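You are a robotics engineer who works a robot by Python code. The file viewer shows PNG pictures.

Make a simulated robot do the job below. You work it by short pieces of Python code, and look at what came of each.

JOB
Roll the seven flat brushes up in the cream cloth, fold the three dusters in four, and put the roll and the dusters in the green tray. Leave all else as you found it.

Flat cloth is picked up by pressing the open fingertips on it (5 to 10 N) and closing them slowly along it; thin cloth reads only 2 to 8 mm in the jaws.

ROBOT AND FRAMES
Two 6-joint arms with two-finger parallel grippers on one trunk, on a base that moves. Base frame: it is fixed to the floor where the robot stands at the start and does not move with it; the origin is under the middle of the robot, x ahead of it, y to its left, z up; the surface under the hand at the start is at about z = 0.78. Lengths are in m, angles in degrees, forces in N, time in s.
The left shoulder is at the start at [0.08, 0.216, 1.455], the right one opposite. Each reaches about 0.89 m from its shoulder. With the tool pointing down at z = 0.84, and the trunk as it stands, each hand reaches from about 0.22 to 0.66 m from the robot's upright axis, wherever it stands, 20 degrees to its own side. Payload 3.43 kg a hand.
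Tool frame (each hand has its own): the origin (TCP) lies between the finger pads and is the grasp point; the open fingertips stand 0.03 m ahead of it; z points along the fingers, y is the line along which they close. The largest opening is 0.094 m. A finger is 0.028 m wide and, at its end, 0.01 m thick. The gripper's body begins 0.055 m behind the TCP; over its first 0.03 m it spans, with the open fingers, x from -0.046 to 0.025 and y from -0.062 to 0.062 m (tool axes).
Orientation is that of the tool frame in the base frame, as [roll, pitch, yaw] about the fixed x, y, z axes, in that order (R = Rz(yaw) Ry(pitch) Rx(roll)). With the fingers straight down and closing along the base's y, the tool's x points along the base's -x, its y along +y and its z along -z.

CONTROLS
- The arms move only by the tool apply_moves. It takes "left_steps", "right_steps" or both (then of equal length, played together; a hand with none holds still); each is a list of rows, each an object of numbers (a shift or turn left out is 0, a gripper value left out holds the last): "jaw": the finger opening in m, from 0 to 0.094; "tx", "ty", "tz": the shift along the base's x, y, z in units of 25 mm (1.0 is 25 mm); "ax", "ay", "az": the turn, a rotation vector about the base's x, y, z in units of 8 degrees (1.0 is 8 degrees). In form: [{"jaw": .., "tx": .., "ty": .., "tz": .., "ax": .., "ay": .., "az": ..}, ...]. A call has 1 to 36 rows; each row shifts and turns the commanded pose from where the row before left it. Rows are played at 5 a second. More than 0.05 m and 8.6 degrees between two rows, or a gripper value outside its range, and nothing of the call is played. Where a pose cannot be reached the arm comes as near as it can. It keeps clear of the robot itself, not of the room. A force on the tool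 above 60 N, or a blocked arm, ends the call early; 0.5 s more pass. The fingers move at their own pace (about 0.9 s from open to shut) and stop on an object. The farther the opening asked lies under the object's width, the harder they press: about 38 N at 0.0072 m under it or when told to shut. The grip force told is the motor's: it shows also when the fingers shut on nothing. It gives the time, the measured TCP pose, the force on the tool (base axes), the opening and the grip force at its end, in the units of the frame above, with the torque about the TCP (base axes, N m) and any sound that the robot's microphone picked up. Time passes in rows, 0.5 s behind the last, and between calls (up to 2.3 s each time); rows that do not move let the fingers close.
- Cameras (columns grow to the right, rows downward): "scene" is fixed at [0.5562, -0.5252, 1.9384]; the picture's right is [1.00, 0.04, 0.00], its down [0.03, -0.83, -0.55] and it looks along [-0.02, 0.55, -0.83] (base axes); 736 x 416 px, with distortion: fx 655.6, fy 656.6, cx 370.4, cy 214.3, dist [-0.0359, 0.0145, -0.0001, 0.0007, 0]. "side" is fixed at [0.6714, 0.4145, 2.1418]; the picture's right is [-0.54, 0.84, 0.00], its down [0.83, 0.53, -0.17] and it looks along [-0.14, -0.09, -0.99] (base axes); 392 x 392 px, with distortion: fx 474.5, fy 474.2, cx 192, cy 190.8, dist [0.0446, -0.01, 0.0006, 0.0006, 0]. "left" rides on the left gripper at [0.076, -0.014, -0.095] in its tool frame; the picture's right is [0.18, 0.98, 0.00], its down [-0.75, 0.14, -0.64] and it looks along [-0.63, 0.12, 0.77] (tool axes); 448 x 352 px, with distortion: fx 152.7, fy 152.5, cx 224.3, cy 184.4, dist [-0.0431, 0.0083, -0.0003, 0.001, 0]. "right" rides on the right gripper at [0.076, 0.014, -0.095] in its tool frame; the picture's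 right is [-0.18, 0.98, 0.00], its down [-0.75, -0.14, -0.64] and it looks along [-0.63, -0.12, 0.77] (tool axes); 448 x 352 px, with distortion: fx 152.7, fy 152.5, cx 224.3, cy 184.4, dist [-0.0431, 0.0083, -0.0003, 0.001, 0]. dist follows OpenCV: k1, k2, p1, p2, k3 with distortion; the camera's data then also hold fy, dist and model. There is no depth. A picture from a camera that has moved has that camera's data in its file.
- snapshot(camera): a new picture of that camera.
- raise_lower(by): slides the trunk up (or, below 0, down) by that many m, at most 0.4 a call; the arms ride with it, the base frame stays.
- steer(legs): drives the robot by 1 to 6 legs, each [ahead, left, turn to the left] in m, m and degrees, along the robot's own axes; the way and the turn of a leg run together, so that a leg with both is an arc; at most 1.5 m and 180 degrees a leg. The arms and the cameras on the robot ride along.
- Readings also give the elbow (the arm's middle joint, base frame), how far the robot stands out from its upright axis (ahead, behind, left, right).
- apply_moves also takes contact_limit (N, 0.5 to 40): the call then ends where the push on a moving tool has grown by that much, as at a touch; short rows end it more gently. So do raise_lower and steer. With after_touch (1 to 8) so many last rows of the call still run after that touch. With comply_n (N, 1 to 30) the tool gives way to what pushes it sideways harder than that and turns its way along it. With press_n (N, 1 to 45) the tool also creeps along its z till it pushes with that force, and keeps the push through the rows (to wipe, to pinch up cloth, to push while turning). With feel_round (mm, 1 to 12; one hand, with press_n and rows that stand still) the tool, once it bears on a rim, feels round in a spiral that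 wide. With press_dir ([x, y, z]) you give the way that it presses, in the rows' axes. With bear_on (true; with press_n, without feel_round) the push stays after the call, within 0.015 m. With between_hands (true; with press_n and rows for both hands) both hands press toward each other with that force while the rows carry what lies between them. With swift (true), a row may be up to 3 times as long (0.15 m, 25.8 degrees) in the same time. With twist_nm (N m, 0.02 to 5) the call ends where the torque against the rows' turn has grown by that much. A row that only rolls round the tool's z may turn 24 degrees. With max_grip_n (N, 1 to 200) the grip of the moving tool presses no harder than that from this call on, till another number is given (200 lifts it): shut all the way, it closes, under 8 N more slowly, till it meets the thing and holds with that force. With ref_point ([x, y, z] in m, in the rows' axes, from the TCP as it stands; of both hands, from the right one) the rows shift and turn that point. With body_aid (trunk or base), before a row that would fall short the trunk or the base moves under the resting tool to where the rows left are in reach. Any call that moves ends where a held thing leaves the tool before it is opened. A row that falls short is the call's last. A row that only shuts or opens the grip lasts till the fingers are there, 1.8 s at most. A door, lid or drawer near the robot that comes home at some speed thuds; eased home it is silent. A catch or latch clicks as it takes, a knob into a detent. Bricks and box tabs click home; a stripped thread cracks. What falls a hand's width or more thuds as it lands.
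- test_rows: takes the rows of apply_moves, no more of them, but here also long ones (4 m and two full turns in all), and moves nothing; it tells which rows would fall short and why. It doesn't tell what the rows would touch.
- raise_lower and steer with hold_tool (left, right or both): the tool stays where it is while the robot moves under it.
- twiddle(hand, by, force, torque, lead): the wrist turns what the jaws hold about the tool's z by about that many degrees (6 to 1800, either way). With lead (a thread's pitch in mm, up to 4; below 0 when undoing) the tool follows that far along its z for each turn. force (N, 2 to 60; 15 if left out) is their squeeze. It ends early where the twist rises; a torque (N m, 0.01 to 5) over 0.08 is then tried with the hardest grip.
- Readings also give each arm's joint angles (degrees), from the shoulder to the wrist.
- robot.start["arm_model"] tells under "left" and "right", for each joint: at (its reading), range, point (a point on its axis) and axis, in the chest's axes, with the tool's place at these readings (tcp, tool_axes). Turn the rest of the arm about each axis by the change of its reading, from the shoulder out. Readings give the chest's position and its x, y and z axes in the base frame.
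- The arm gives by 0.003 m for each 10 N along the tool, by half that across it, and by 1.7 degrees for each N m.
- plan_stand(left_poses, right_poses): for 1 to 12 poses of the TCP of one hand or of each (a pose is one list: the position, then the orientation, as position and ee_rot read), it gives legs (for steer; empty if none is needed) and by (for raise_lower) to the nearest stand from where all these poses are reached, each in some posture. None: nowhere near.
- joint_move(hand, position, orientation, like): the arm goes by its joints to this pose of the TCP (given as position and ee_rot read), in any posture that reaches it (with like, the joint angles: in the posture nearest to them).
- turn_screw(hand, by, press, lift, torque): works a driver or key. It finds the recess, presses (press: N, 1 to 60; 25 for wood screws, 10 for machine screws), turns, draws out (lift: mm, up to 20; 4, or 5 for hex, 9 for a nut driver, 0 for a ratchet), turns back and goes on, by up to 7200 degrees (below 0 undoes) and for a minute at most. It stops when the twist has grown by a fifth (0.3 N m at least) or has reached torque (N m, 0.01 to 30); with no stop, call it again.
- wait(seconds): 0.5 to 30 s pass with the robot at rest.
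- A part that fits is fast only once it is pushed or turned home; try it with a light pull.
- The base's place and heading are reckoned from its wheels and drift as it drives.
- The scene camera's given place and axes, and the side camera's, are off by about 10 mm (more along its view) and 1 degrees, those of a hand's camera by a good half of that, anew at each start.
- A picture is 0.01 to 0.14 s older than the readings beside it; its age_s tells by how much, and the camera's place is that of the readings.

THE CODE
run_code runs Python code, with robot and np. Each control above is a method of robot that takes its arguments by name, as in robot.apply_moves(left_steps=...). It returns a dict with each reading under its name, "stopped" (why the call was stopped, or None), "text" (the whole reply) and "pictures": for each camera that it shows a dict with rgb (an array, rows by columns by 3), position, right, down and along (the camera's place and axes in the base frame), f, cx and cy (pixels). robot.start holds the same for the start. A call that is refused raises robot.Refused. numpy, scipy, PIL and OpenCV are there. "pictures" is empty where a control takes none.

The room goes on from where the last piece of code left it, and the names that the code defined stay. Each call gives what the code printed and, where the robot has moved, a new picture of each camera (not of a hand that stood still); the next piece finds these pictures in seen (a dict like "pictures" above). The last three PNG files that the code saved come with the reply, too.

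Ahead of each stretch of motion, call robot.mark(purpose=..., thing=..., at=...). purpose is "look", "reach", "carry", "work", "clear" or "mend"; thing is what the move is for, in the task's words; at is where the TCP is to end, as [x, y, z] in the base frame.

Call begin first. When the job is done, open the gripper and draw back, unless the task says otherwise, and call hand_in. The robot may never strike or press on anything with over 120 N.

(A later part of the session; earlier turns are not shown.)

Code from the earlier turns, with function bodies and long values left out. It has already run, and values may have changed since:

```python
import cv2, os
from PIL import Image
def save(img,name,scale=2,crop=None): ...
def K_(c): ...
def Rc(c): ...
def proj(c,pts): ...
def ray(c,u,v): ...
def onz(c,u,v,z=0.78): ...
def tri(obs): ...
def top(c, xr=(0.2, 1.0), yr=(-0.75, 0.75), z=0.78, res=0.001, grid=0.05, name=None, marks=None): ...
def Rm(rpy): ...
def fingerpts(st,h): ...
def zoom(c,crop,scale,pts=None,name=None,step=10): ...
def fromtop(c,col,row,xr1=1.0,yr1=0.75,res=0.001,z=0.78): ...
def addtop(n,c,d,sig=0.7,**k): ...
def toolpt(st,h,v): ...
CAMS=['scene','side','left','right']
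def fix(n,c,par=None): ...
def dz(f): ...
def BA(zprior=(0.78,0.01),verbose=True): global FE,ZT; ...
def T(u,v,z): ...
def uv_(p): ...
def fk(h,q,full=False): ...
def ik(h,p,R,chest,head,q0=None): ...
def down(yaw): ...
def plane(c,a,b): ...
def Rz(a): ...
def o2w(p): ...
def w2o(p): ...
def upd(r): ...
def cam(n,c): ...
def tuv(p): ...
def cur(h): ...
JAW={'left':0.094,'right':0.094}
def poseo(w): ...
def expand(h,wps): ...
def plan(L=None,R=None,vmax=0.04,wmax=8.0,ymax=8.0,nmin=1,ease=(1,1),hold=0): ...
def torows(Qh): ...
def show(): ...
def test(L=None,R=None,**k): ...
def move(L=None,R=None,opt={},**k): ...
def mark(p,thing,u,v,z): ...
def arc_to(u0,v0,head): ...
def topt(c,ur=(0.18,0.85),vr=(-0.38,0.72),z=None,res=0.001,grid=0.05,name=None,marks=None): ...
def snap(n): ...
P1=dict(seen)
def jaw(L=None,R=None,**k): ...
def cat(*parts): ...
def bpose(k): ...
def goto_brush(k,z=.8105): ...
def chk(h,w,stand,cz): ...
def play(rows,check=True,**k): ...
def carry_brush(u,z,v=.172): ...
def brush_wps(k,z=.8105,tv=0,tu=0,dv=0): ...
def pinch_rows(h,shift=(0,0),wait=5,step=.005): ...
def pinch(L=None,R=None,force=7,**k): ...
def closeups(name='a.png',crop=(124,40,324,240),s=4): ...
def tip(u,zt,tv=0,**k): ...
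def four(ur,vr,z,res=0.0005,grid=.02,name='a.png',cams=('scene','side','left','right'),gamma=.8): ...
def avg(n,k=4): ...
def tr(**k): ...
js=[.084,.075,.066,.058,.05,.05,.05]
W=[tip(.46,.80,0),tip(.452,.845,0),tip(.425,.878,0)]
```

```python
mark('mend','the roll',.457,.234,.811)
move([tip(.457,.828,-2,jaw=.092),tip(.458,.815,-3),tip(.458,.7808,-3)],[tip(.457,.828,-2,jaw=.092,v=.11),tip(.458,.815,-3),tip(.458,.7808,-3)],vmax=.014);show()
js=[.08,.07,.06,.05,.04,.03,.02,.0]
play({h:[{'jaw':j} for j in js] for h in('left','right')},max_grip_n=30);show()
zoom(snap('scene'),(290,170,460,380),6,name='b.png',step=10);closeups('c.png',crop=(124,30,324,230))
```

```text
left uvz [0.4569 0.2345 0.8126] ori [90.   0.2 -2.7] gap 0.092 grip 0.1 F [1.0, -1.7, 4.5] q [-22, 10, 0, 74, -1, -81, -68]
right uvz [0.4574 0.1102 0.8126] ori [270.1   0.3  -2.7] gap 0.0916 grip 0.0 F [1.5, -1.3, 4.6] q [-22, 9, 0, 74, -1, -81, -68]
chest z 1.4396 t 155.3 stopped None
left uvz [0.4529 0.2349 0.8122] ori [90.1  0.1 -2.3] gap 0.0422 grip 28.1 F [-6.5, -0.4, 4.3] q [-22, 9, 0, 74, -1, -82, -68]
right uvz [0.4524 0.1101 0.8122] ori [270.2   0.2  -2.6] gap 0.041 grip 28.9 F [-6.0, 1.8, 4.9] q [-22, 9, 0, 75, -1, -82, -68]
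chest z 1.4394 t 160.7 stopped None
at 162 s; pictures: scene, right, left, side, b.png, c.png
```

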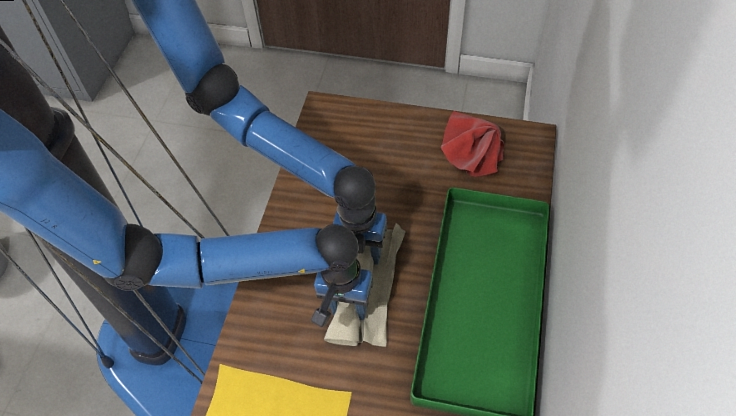

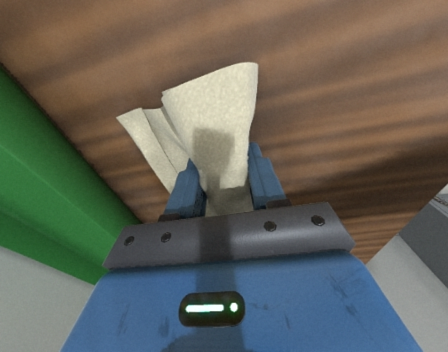

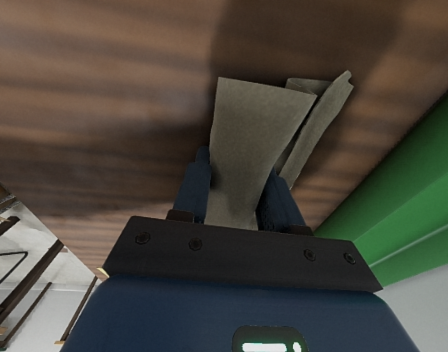

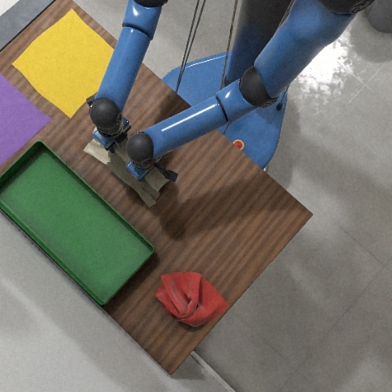

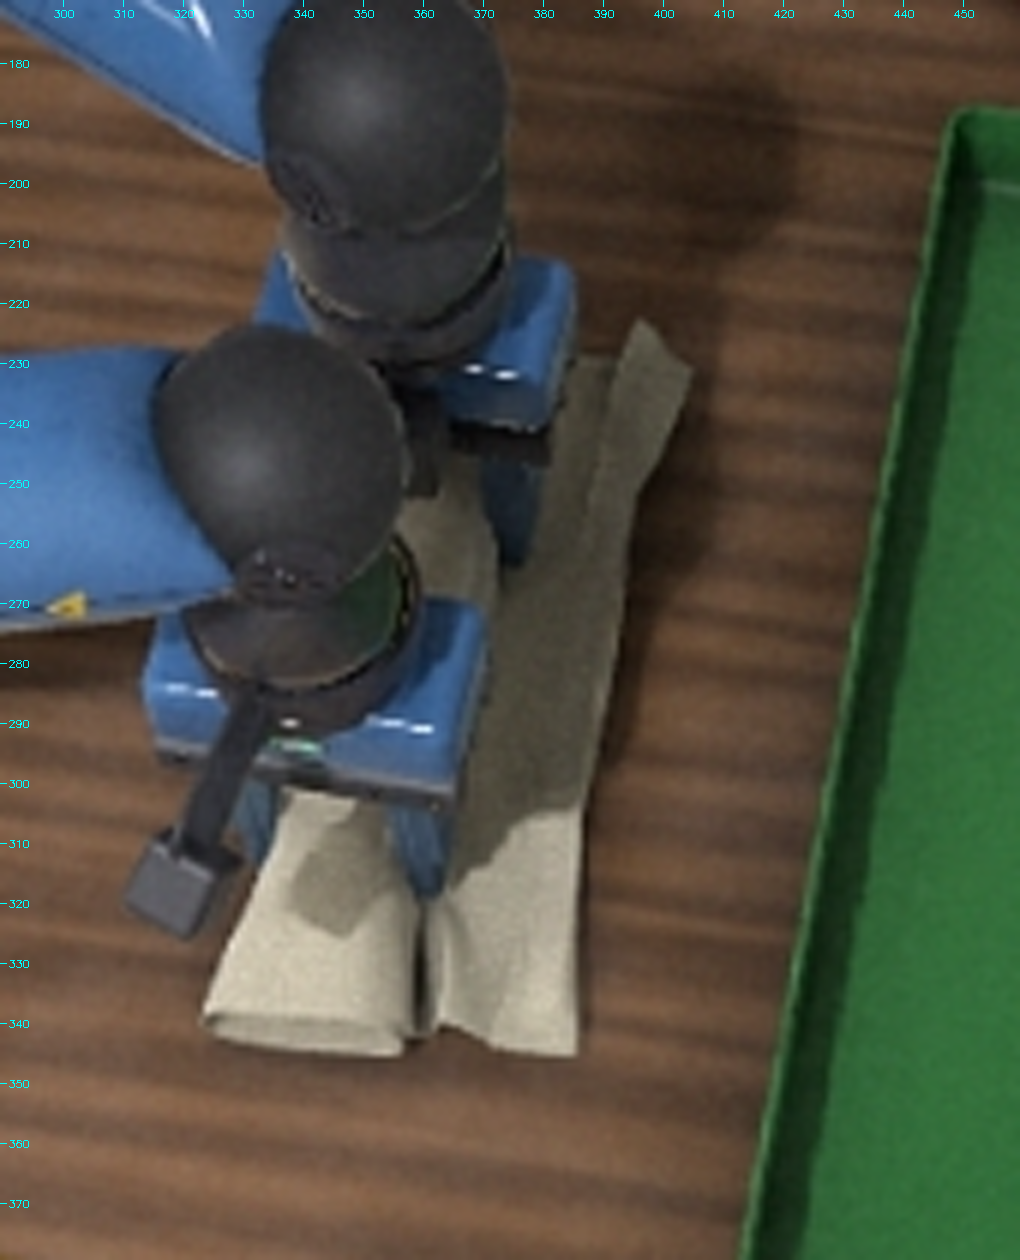

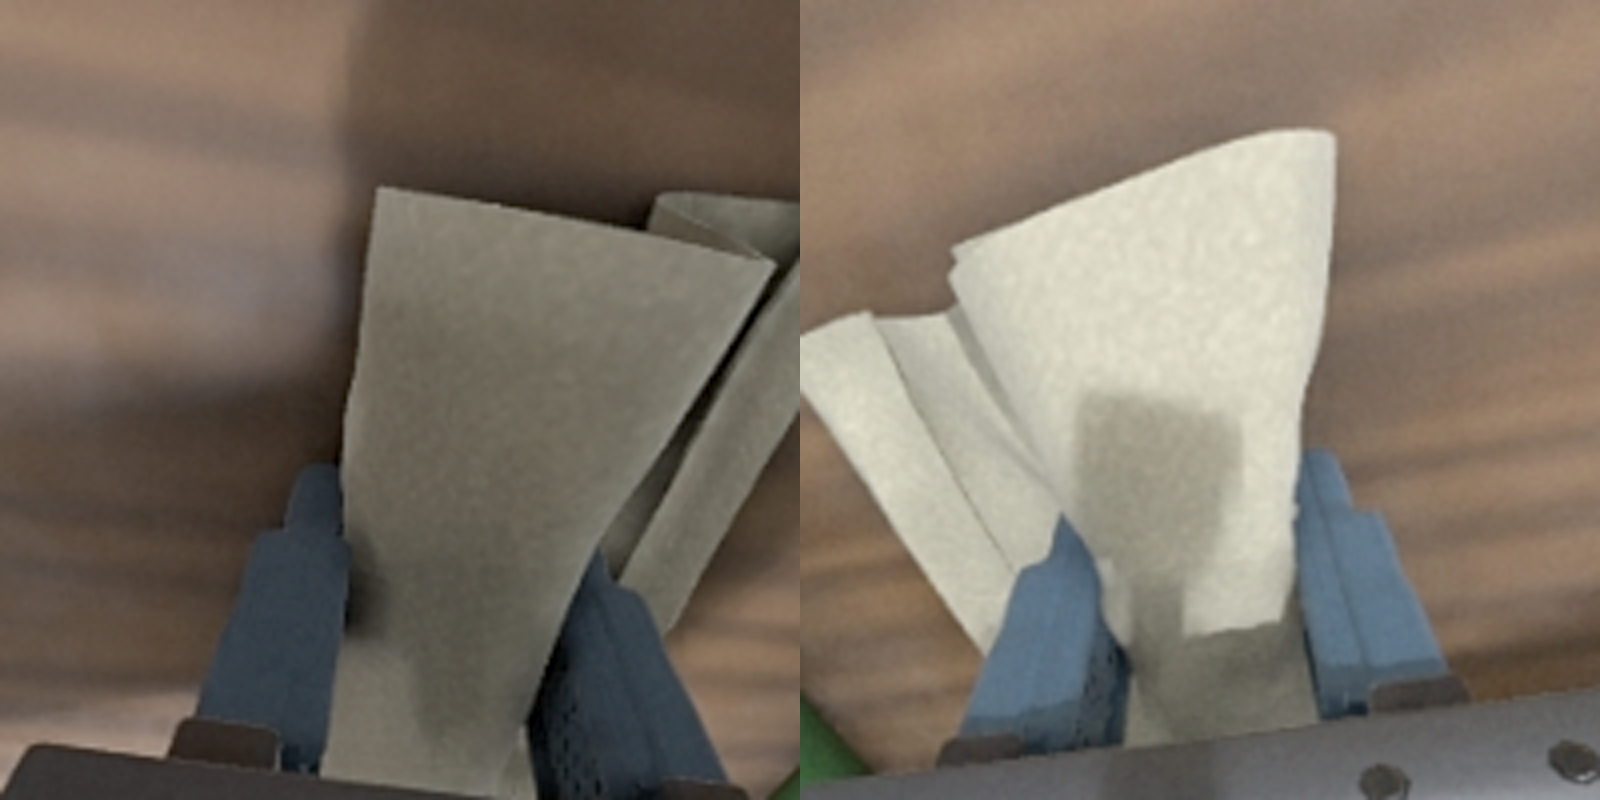

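```python
mark('work','the roll, loose end wound under',.43,.234,.895)
W=[tip(.451,.792,-2),tip(.45,.825,0),tip(.435,.866,0)]
move(W,W,vmax=.011);show()
zoom(snap('scene'),(270,150,460,380),5,name='b.png',step=10);closeups('c.png',crop=(124,30,324,230))
```

```text
left uvz [0.4388 0.2351 0.8944] ori [90.4  0.4 -0.7] gap 0.038 grip 24.0 F [3.4, -1.8, -0.8] q [-23, 6, 0, 93, -1, -99, -67]
right uvz [0.439  0.1103 0.8943] ori [270.3   0.   -0.3] gap 0.0407 grip 28.0 F [-1.9, 0.5, 0.0] q [-23, 7, 0, 93, 0, -99, -67]
chest z 1.4393 t 164.1 stopped None
at 164 s; pictures: scene, right, left, side, b.png, c.png
```

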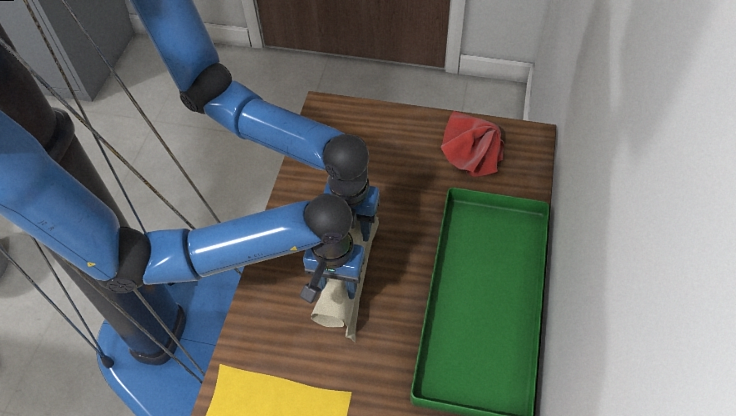

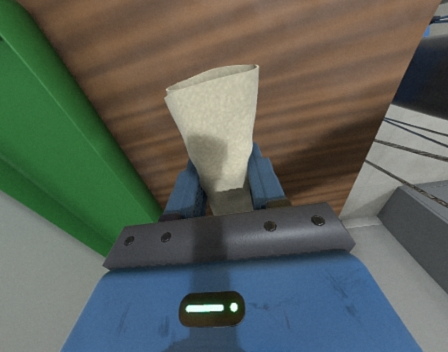

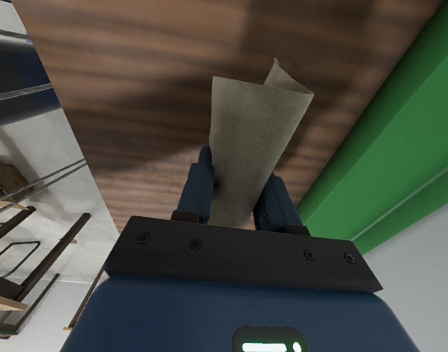

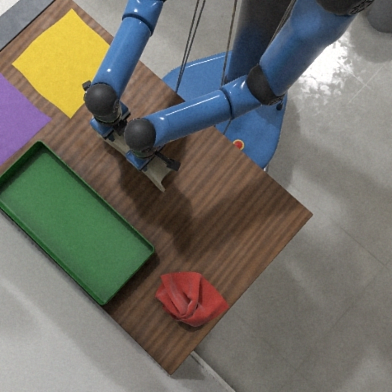

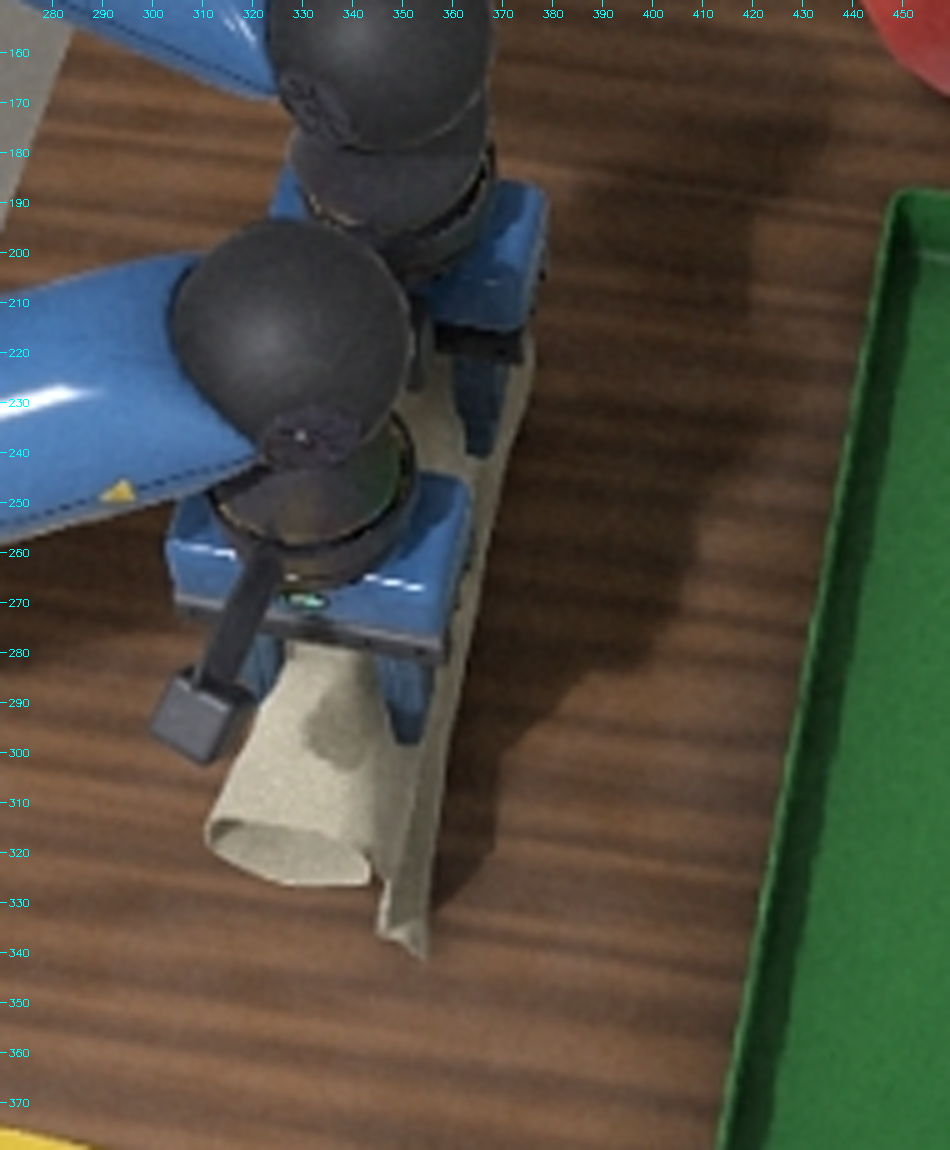

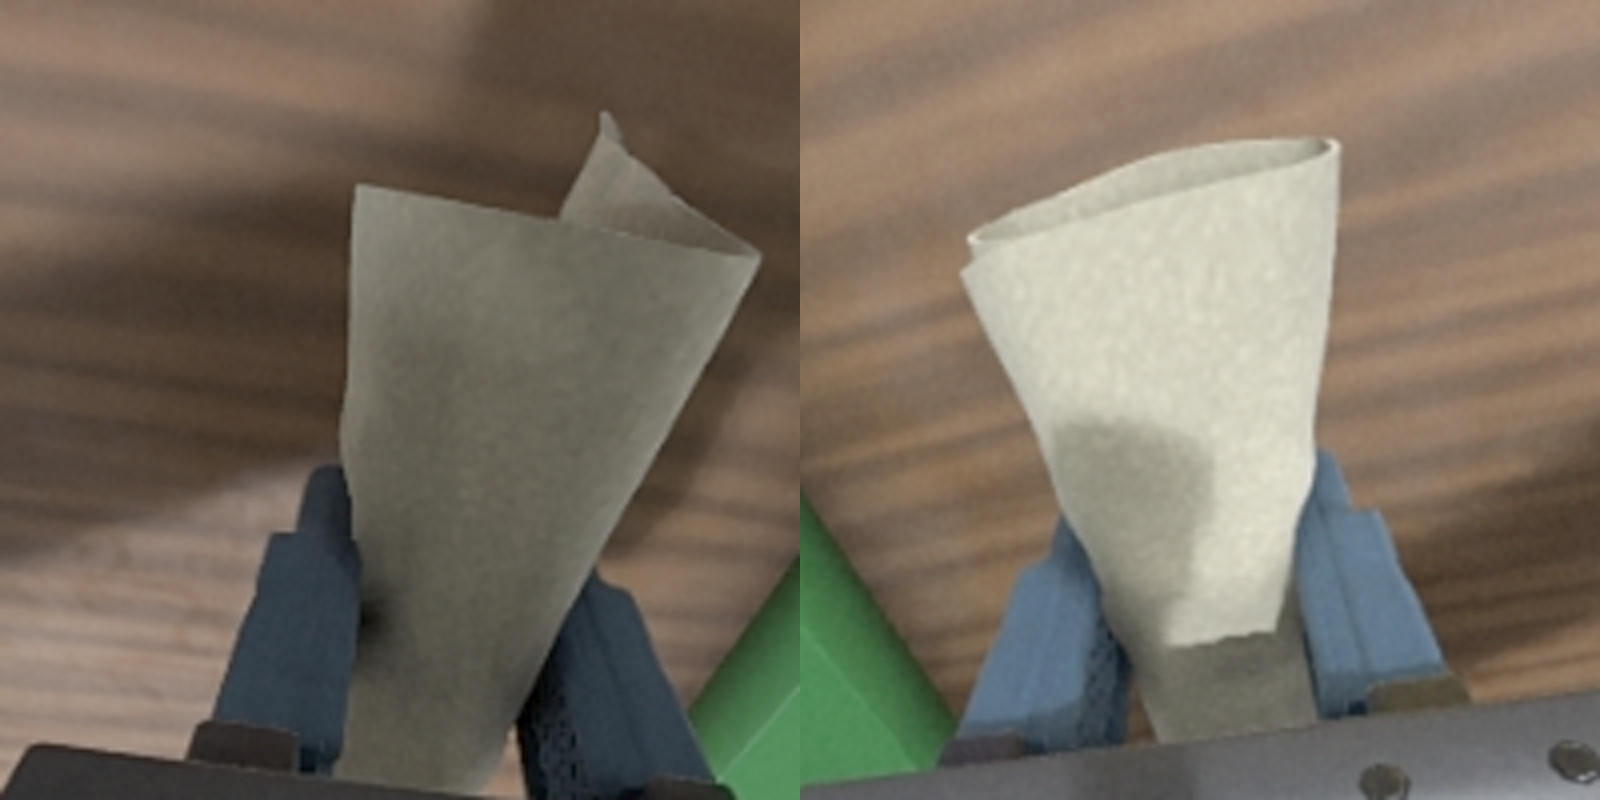

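```python
mark('work','the roll, loose end wound under',.53,.234,.82)
W=[tip(.432,.85,0),tip(.45,.826,0),tip(.487,.804,0),tip(.519,.797,0),tip(.531,.790,0)]
move(W,W,vmax=.014);show()
zoom(snap('scene'),(290,170,460,380),6,name='b.png',step=10);closeups('c.png',crop=(124,30,324,230))
```

```text
left uvz [0.5319 0.235  0.8201] ori [90.4  0.4 -0.1] gap 0.0365 grip 26.2 F [0.2, -0.8, -0.3] q [-19, 24, 0, 54, 0, -79, -71]
right uvz [0.5315 0.1102 0.8203] ori [270.1   0.   -0.3] gap 0.0395 grip 24.6 F [-1.0, 0.0, 0.8] q [-18, 24, 0, 55, 0, -79, -71]
chest z 1.4394 t 167.3 stopped None
at 168 s; pictures: scene, right, left, side, b.png, c.png
```

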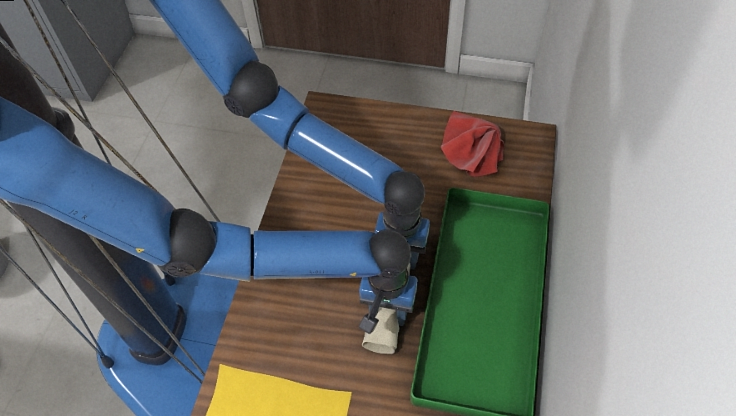

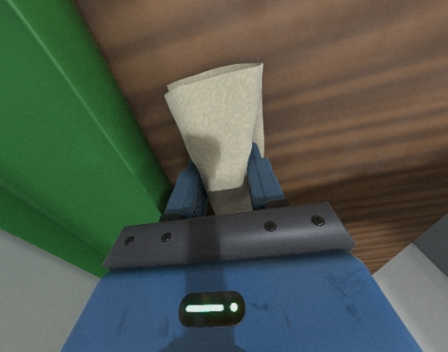

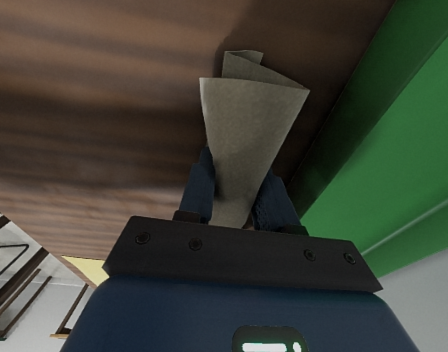

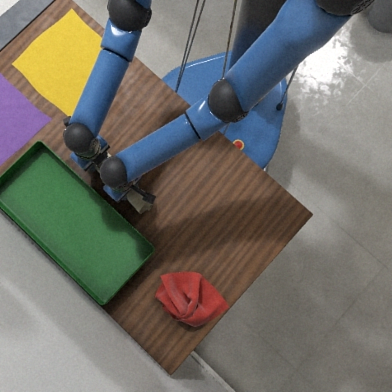

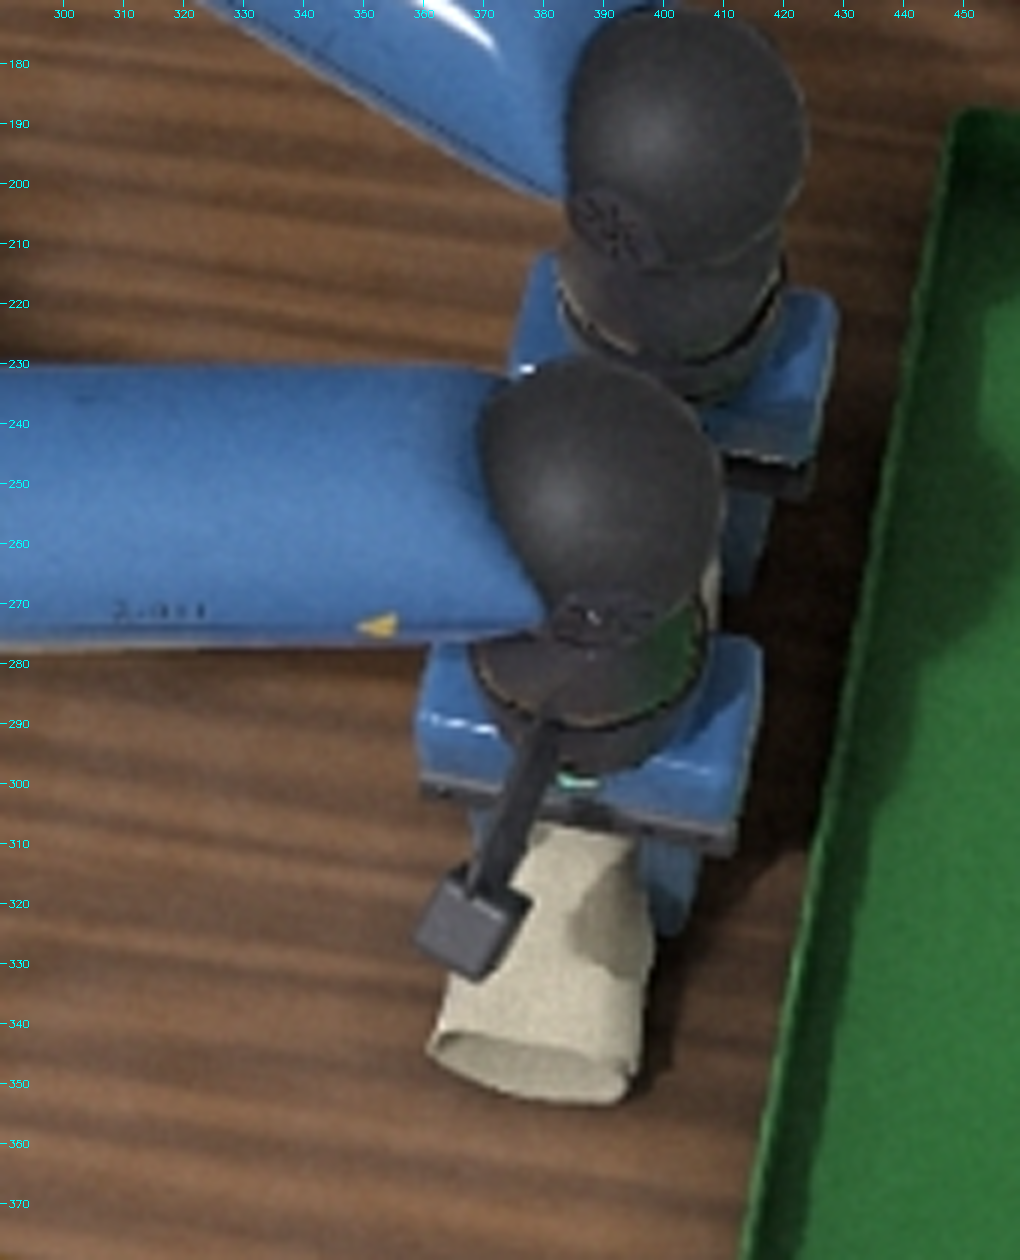

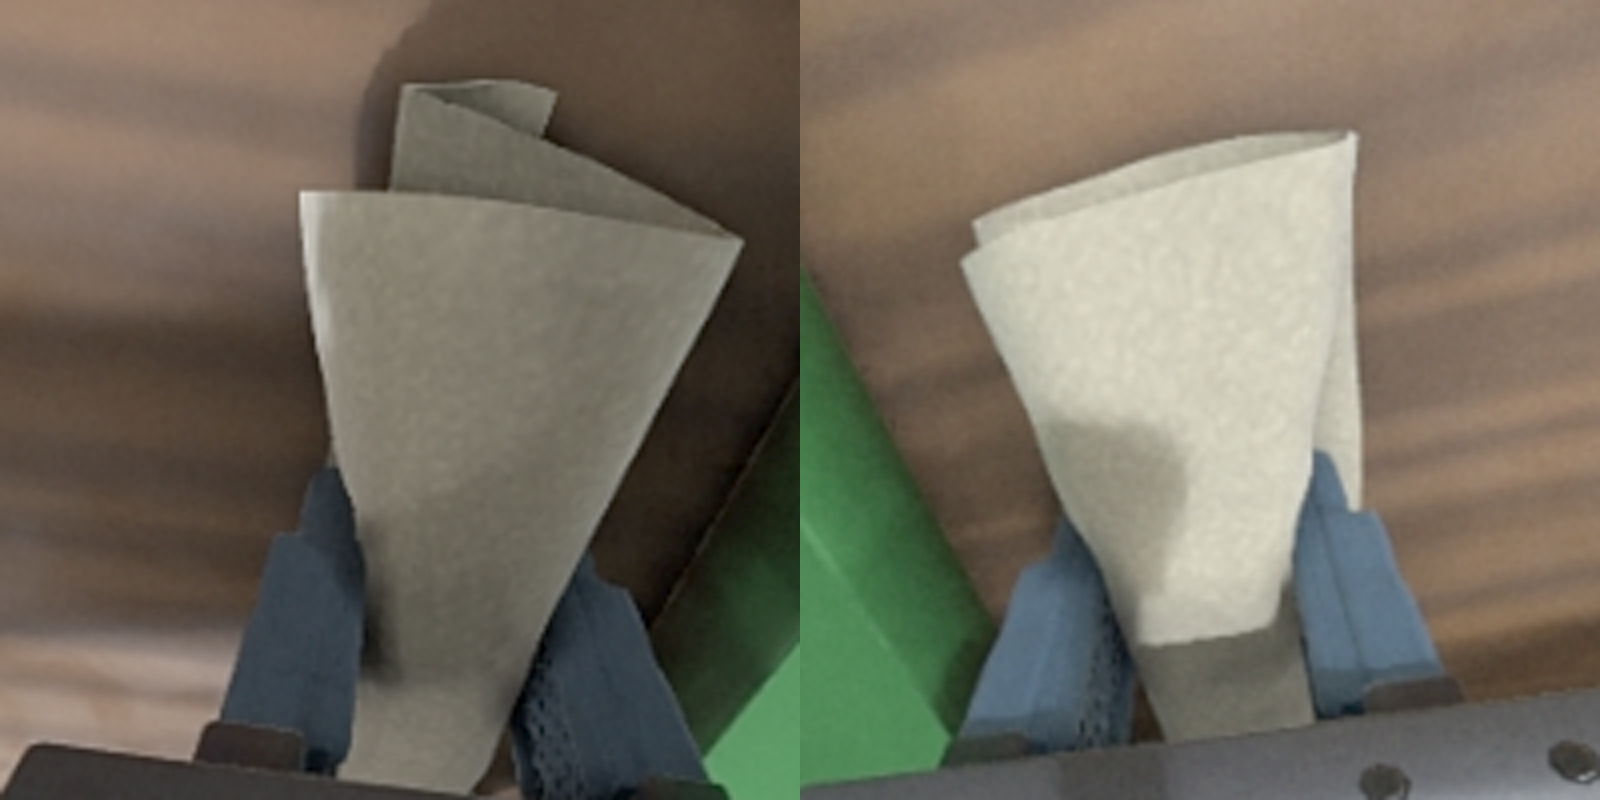

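```python
move([dict(dz=-.003,du=.001)],[dict(dz=-.003,du=.001)]);show()
mark('clear','the roll',.53,.234,.87)
play({h:[{'jaw':j} for j in(.048,.058,.068,.076,.076)] for h in('left','right')})
move([dict(z=.868),dict(u=.52,v=.31,z=.895,jaw=.05)],[dict(z=.868),dict(u=.47,v=.02,z=.895,jaw=.05)],vmax=.03);show()
four((0.42,0.62),(0.0,0.34),ZT+.018,res=.00045,name='a.png')
zoom(avg('scene'),(330,200,450,370),7,name='b.png',step=10);
```

```text
left uvz [0.5376 0.2348 0.8189] ori [90.2  0.4 -0.7] gap 0.0357 grip 24.8 F [9.3, -0.5, 2.6] q [-18, 25, 0, 53, -1, -78, -72]
right uvz [0.5349 0.11   0.8184] ori [269.7  -0.   -0.5] gap 0.0391 grip 23.9 F [2.9, -3.3, 6.6] q [-18, 24, 0, 54, 0, -78, -71]
chest z 1.4394 t 171.4 stopped None
left uvz [0.5142 0.3104 0.8928] ori [90.2  0.  -0.2] gap 0.0502 grip 0.1 F [0.0, -1.3, -0.6] q [-10, 15, 0, 81, 0, -96, -80]
right uvz [0.4681 0.0201 0.8922] ori [270.    0.2   0.1] gap 0.0502 grip 0.0 F [0.7, -1.6, 1.6] q [-9, 7, 0, 92, 0, -99, -81]
chest z 1.4394 t 180.6 stopped None
at 181 s; pictures: scene, right, left, side, a.png, b.png
```

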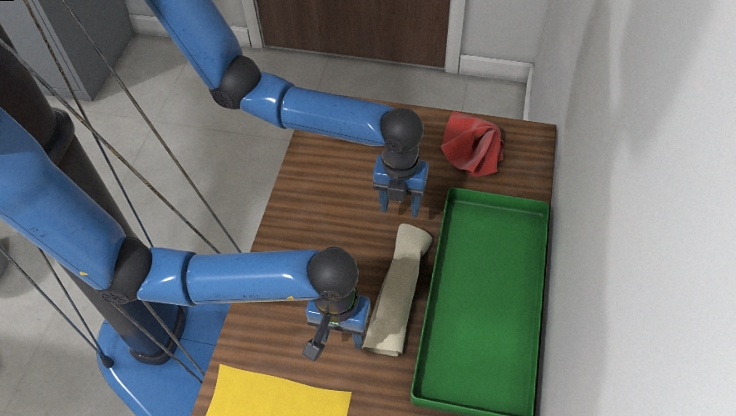

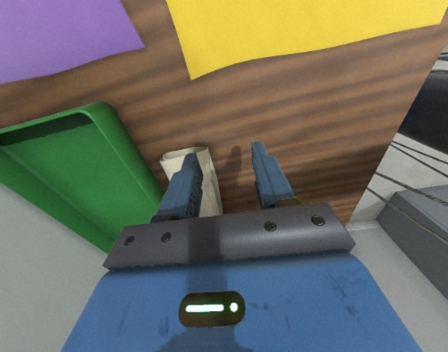

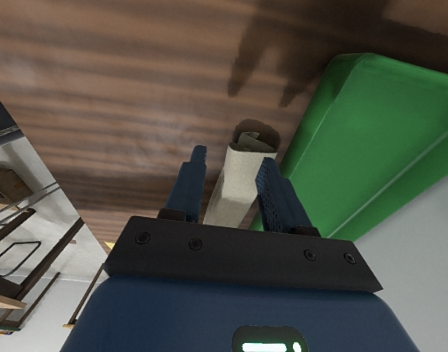

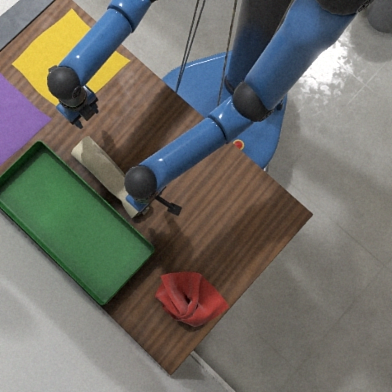

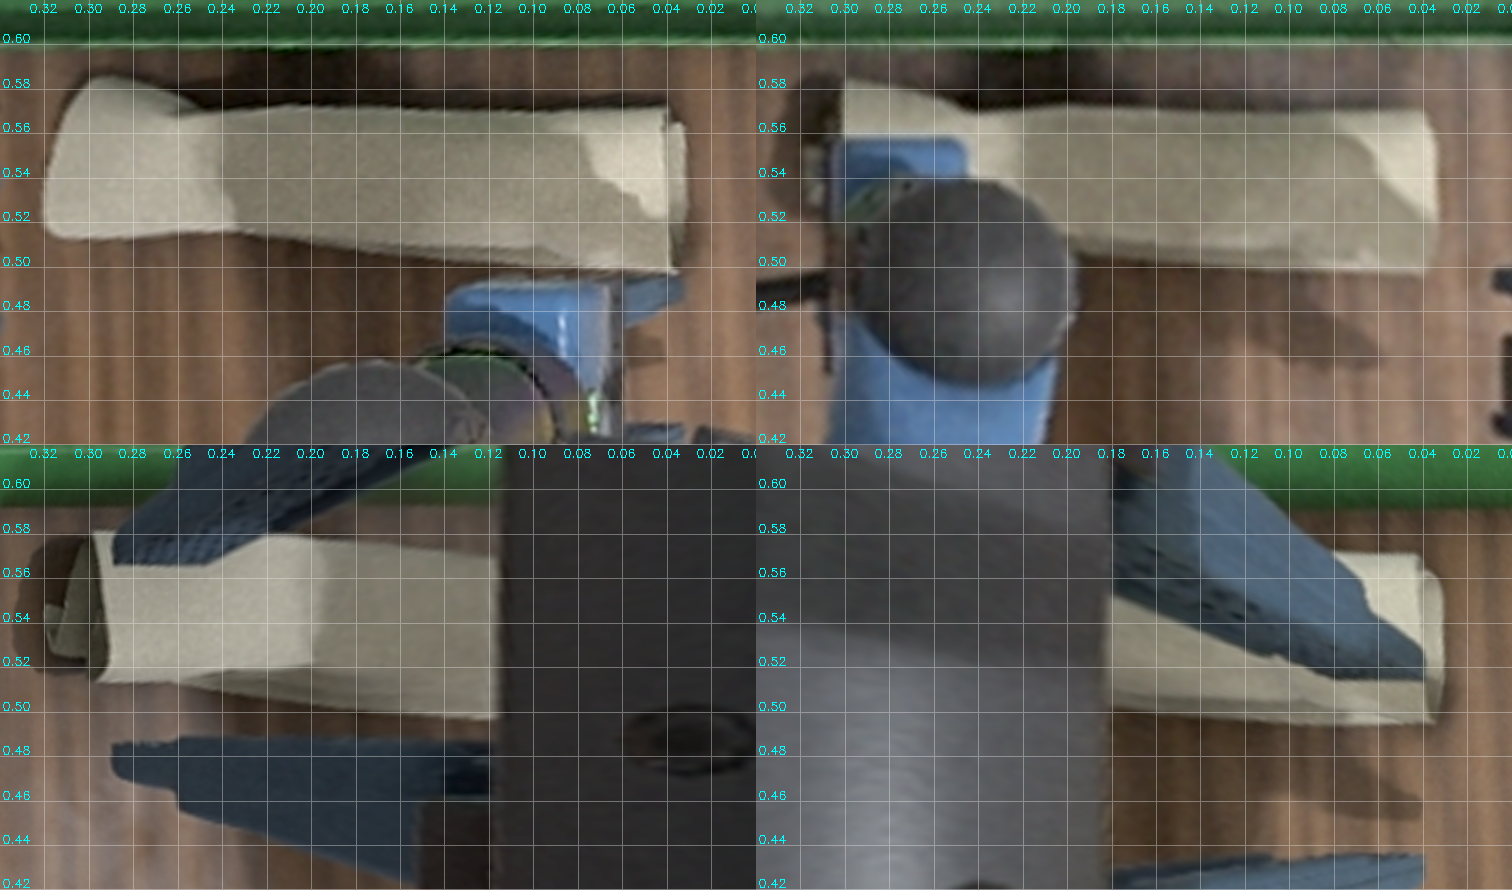

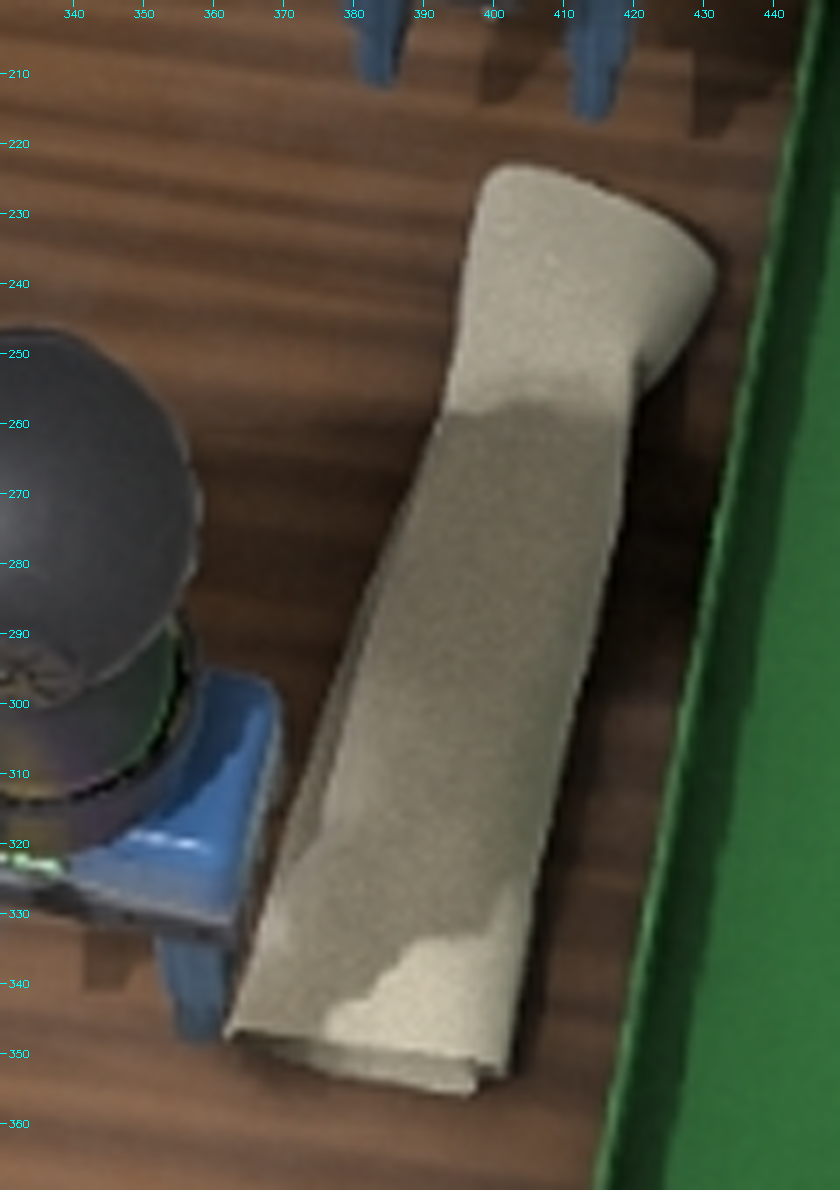

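```python
print(sorted(os.listdir('pics'))[:30], len(os.listdir('pics')))
A={n:avg(n,6) for n in CAMS}
i1=zoom(A['scene'],(430,100,520,190),9,step=10);i2=zoom(A['side'],(145,255,235,345),9,step=10)
Image.fromarray(np.hstack([i1,i2])).save('a.png')
zoom(P1['left'],(160,170,290,240),10,name='b.png')
```

```text
['000_left.json', '000_left.png', '000_right.json', '000_right.png', '000_scene.json', '000_scene.png', '000_side.json', '000_side.png', '001_left.json', '001_left.png', '001_right.json', '001_right.png', '001_scene.json', '001_scene.png', '001_side.json', '001_side.png', '003_left.json', '003_left.png', '003_right.json', '003_right.png', '003_scene.json', '003_scene.png', '003_side.json', '003_side.png', '005_left.json', '005_left.png', '005_right.json', '005_right.png', '005_scene.json', '005_scene.png'] 700
at 181 s; pictures: a.png, b.png
```

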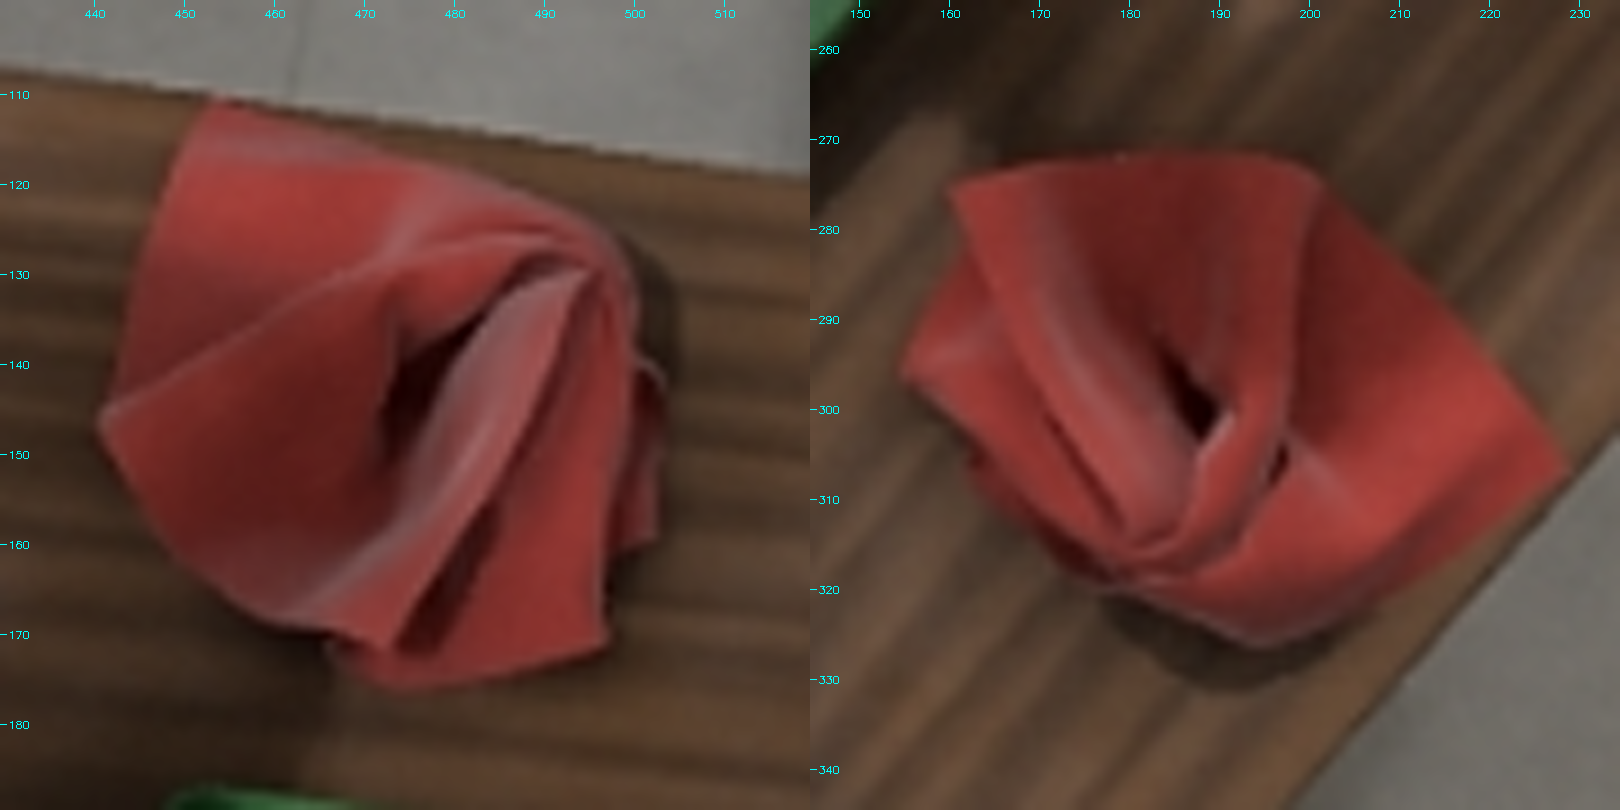

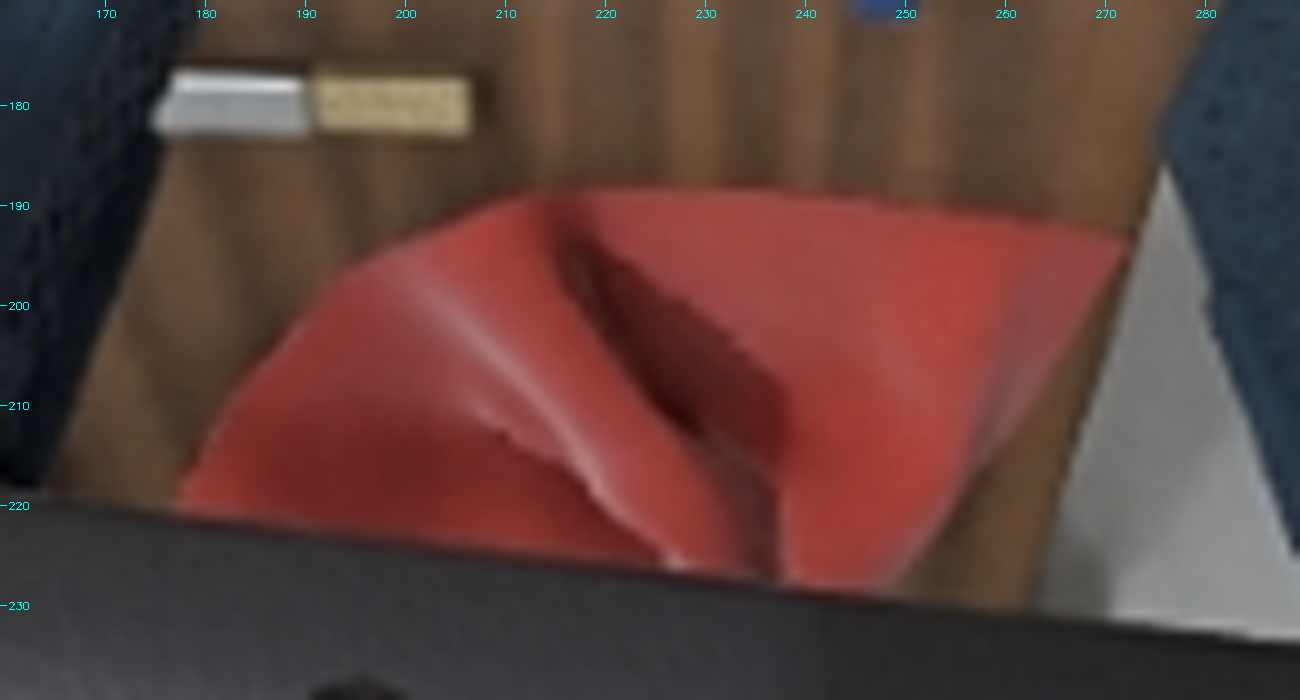

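```python
import json,glob
fs=sorted(glob.glob('pics/*_left.json'))[:24]
for f in fs:
    d=json.load(open(f)); print(f,np.round(tuv(d['position']),3) if 'position' in d else d.keys())
```

```text
pics/000_left.json [0.179 0.457 1.   ]
pics/001_left.json [0.179 0.457 1.   ]
pics/003_left.json [0.179 0.457 1.   ]
pics/005_left.json [0.371 0.575 1.001]
pics/008_left.json [0.727 0.62  1.024]
pics/010_left.json [0.727 0.62  1.024]
pics/014_left.json [0.722 0.615 0.904]
pics/019_left.json [0.416 0.465 0.971]
pics/025_left.json [0.359 0.525 0.947]
pics/027_left.json [0.24  0.534 0.947]
pics/029_left.json [0.24  0.534 0.947]
pics/039_left.json [0.459 0.532 0.905]
pics/045_left.json [0.328 0.247 0.918]
pics/053_left.json [0.328 0.247 0.918]
pics/064_left.json [0.527 0.516 0.904]
pics/077_left.json [0.33  0.246 0.933]
pics/080_left.json [0.252 0.324 0.91 ]
pics/082_left.json [0.252 0.324 0.91 ]
pics/084_left.json [0.261 0.323 0.906]
pics/086_left.json [0.261 0.323 0.906]
pics/089_left.json [0.26  0.324 0.918]
pics/091_left.json [0.26  0.324 0.918]
pics/092_left.json [0.26  0.324 0.918]
pics/096_left.json [0.264 0.322 0.906]
at 181 s; pictures: none, as the robot has not moved
```

```python
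def loadpic(k,n):
    d=json.load(open(f'pics/{k}_{n}.json')); d['rgb']=np.array(Image.open(f'pics/{k}_{n}.png').convert('RGB')); return cam(n,d)
c8=loadpic('008','left');c14=loadpic('014','left');c64=loadpic('064','left')
g=lambda im:(255*(im/255.)**.75).astype(np.uint8)
Image.fromarray(g(zoom(c8,(80,0,225,175),7))).save('a.png')
Image.fromarray(g(zoom(c14,(0,0,225,235),5,step=20))).save('b.png')
Image.fromarray(g(zoom(c64,(300,0,448,200),5,step=20))).save('c.png')
```

```text
at 181 s; pictures: a.png, b.png, c.png
```

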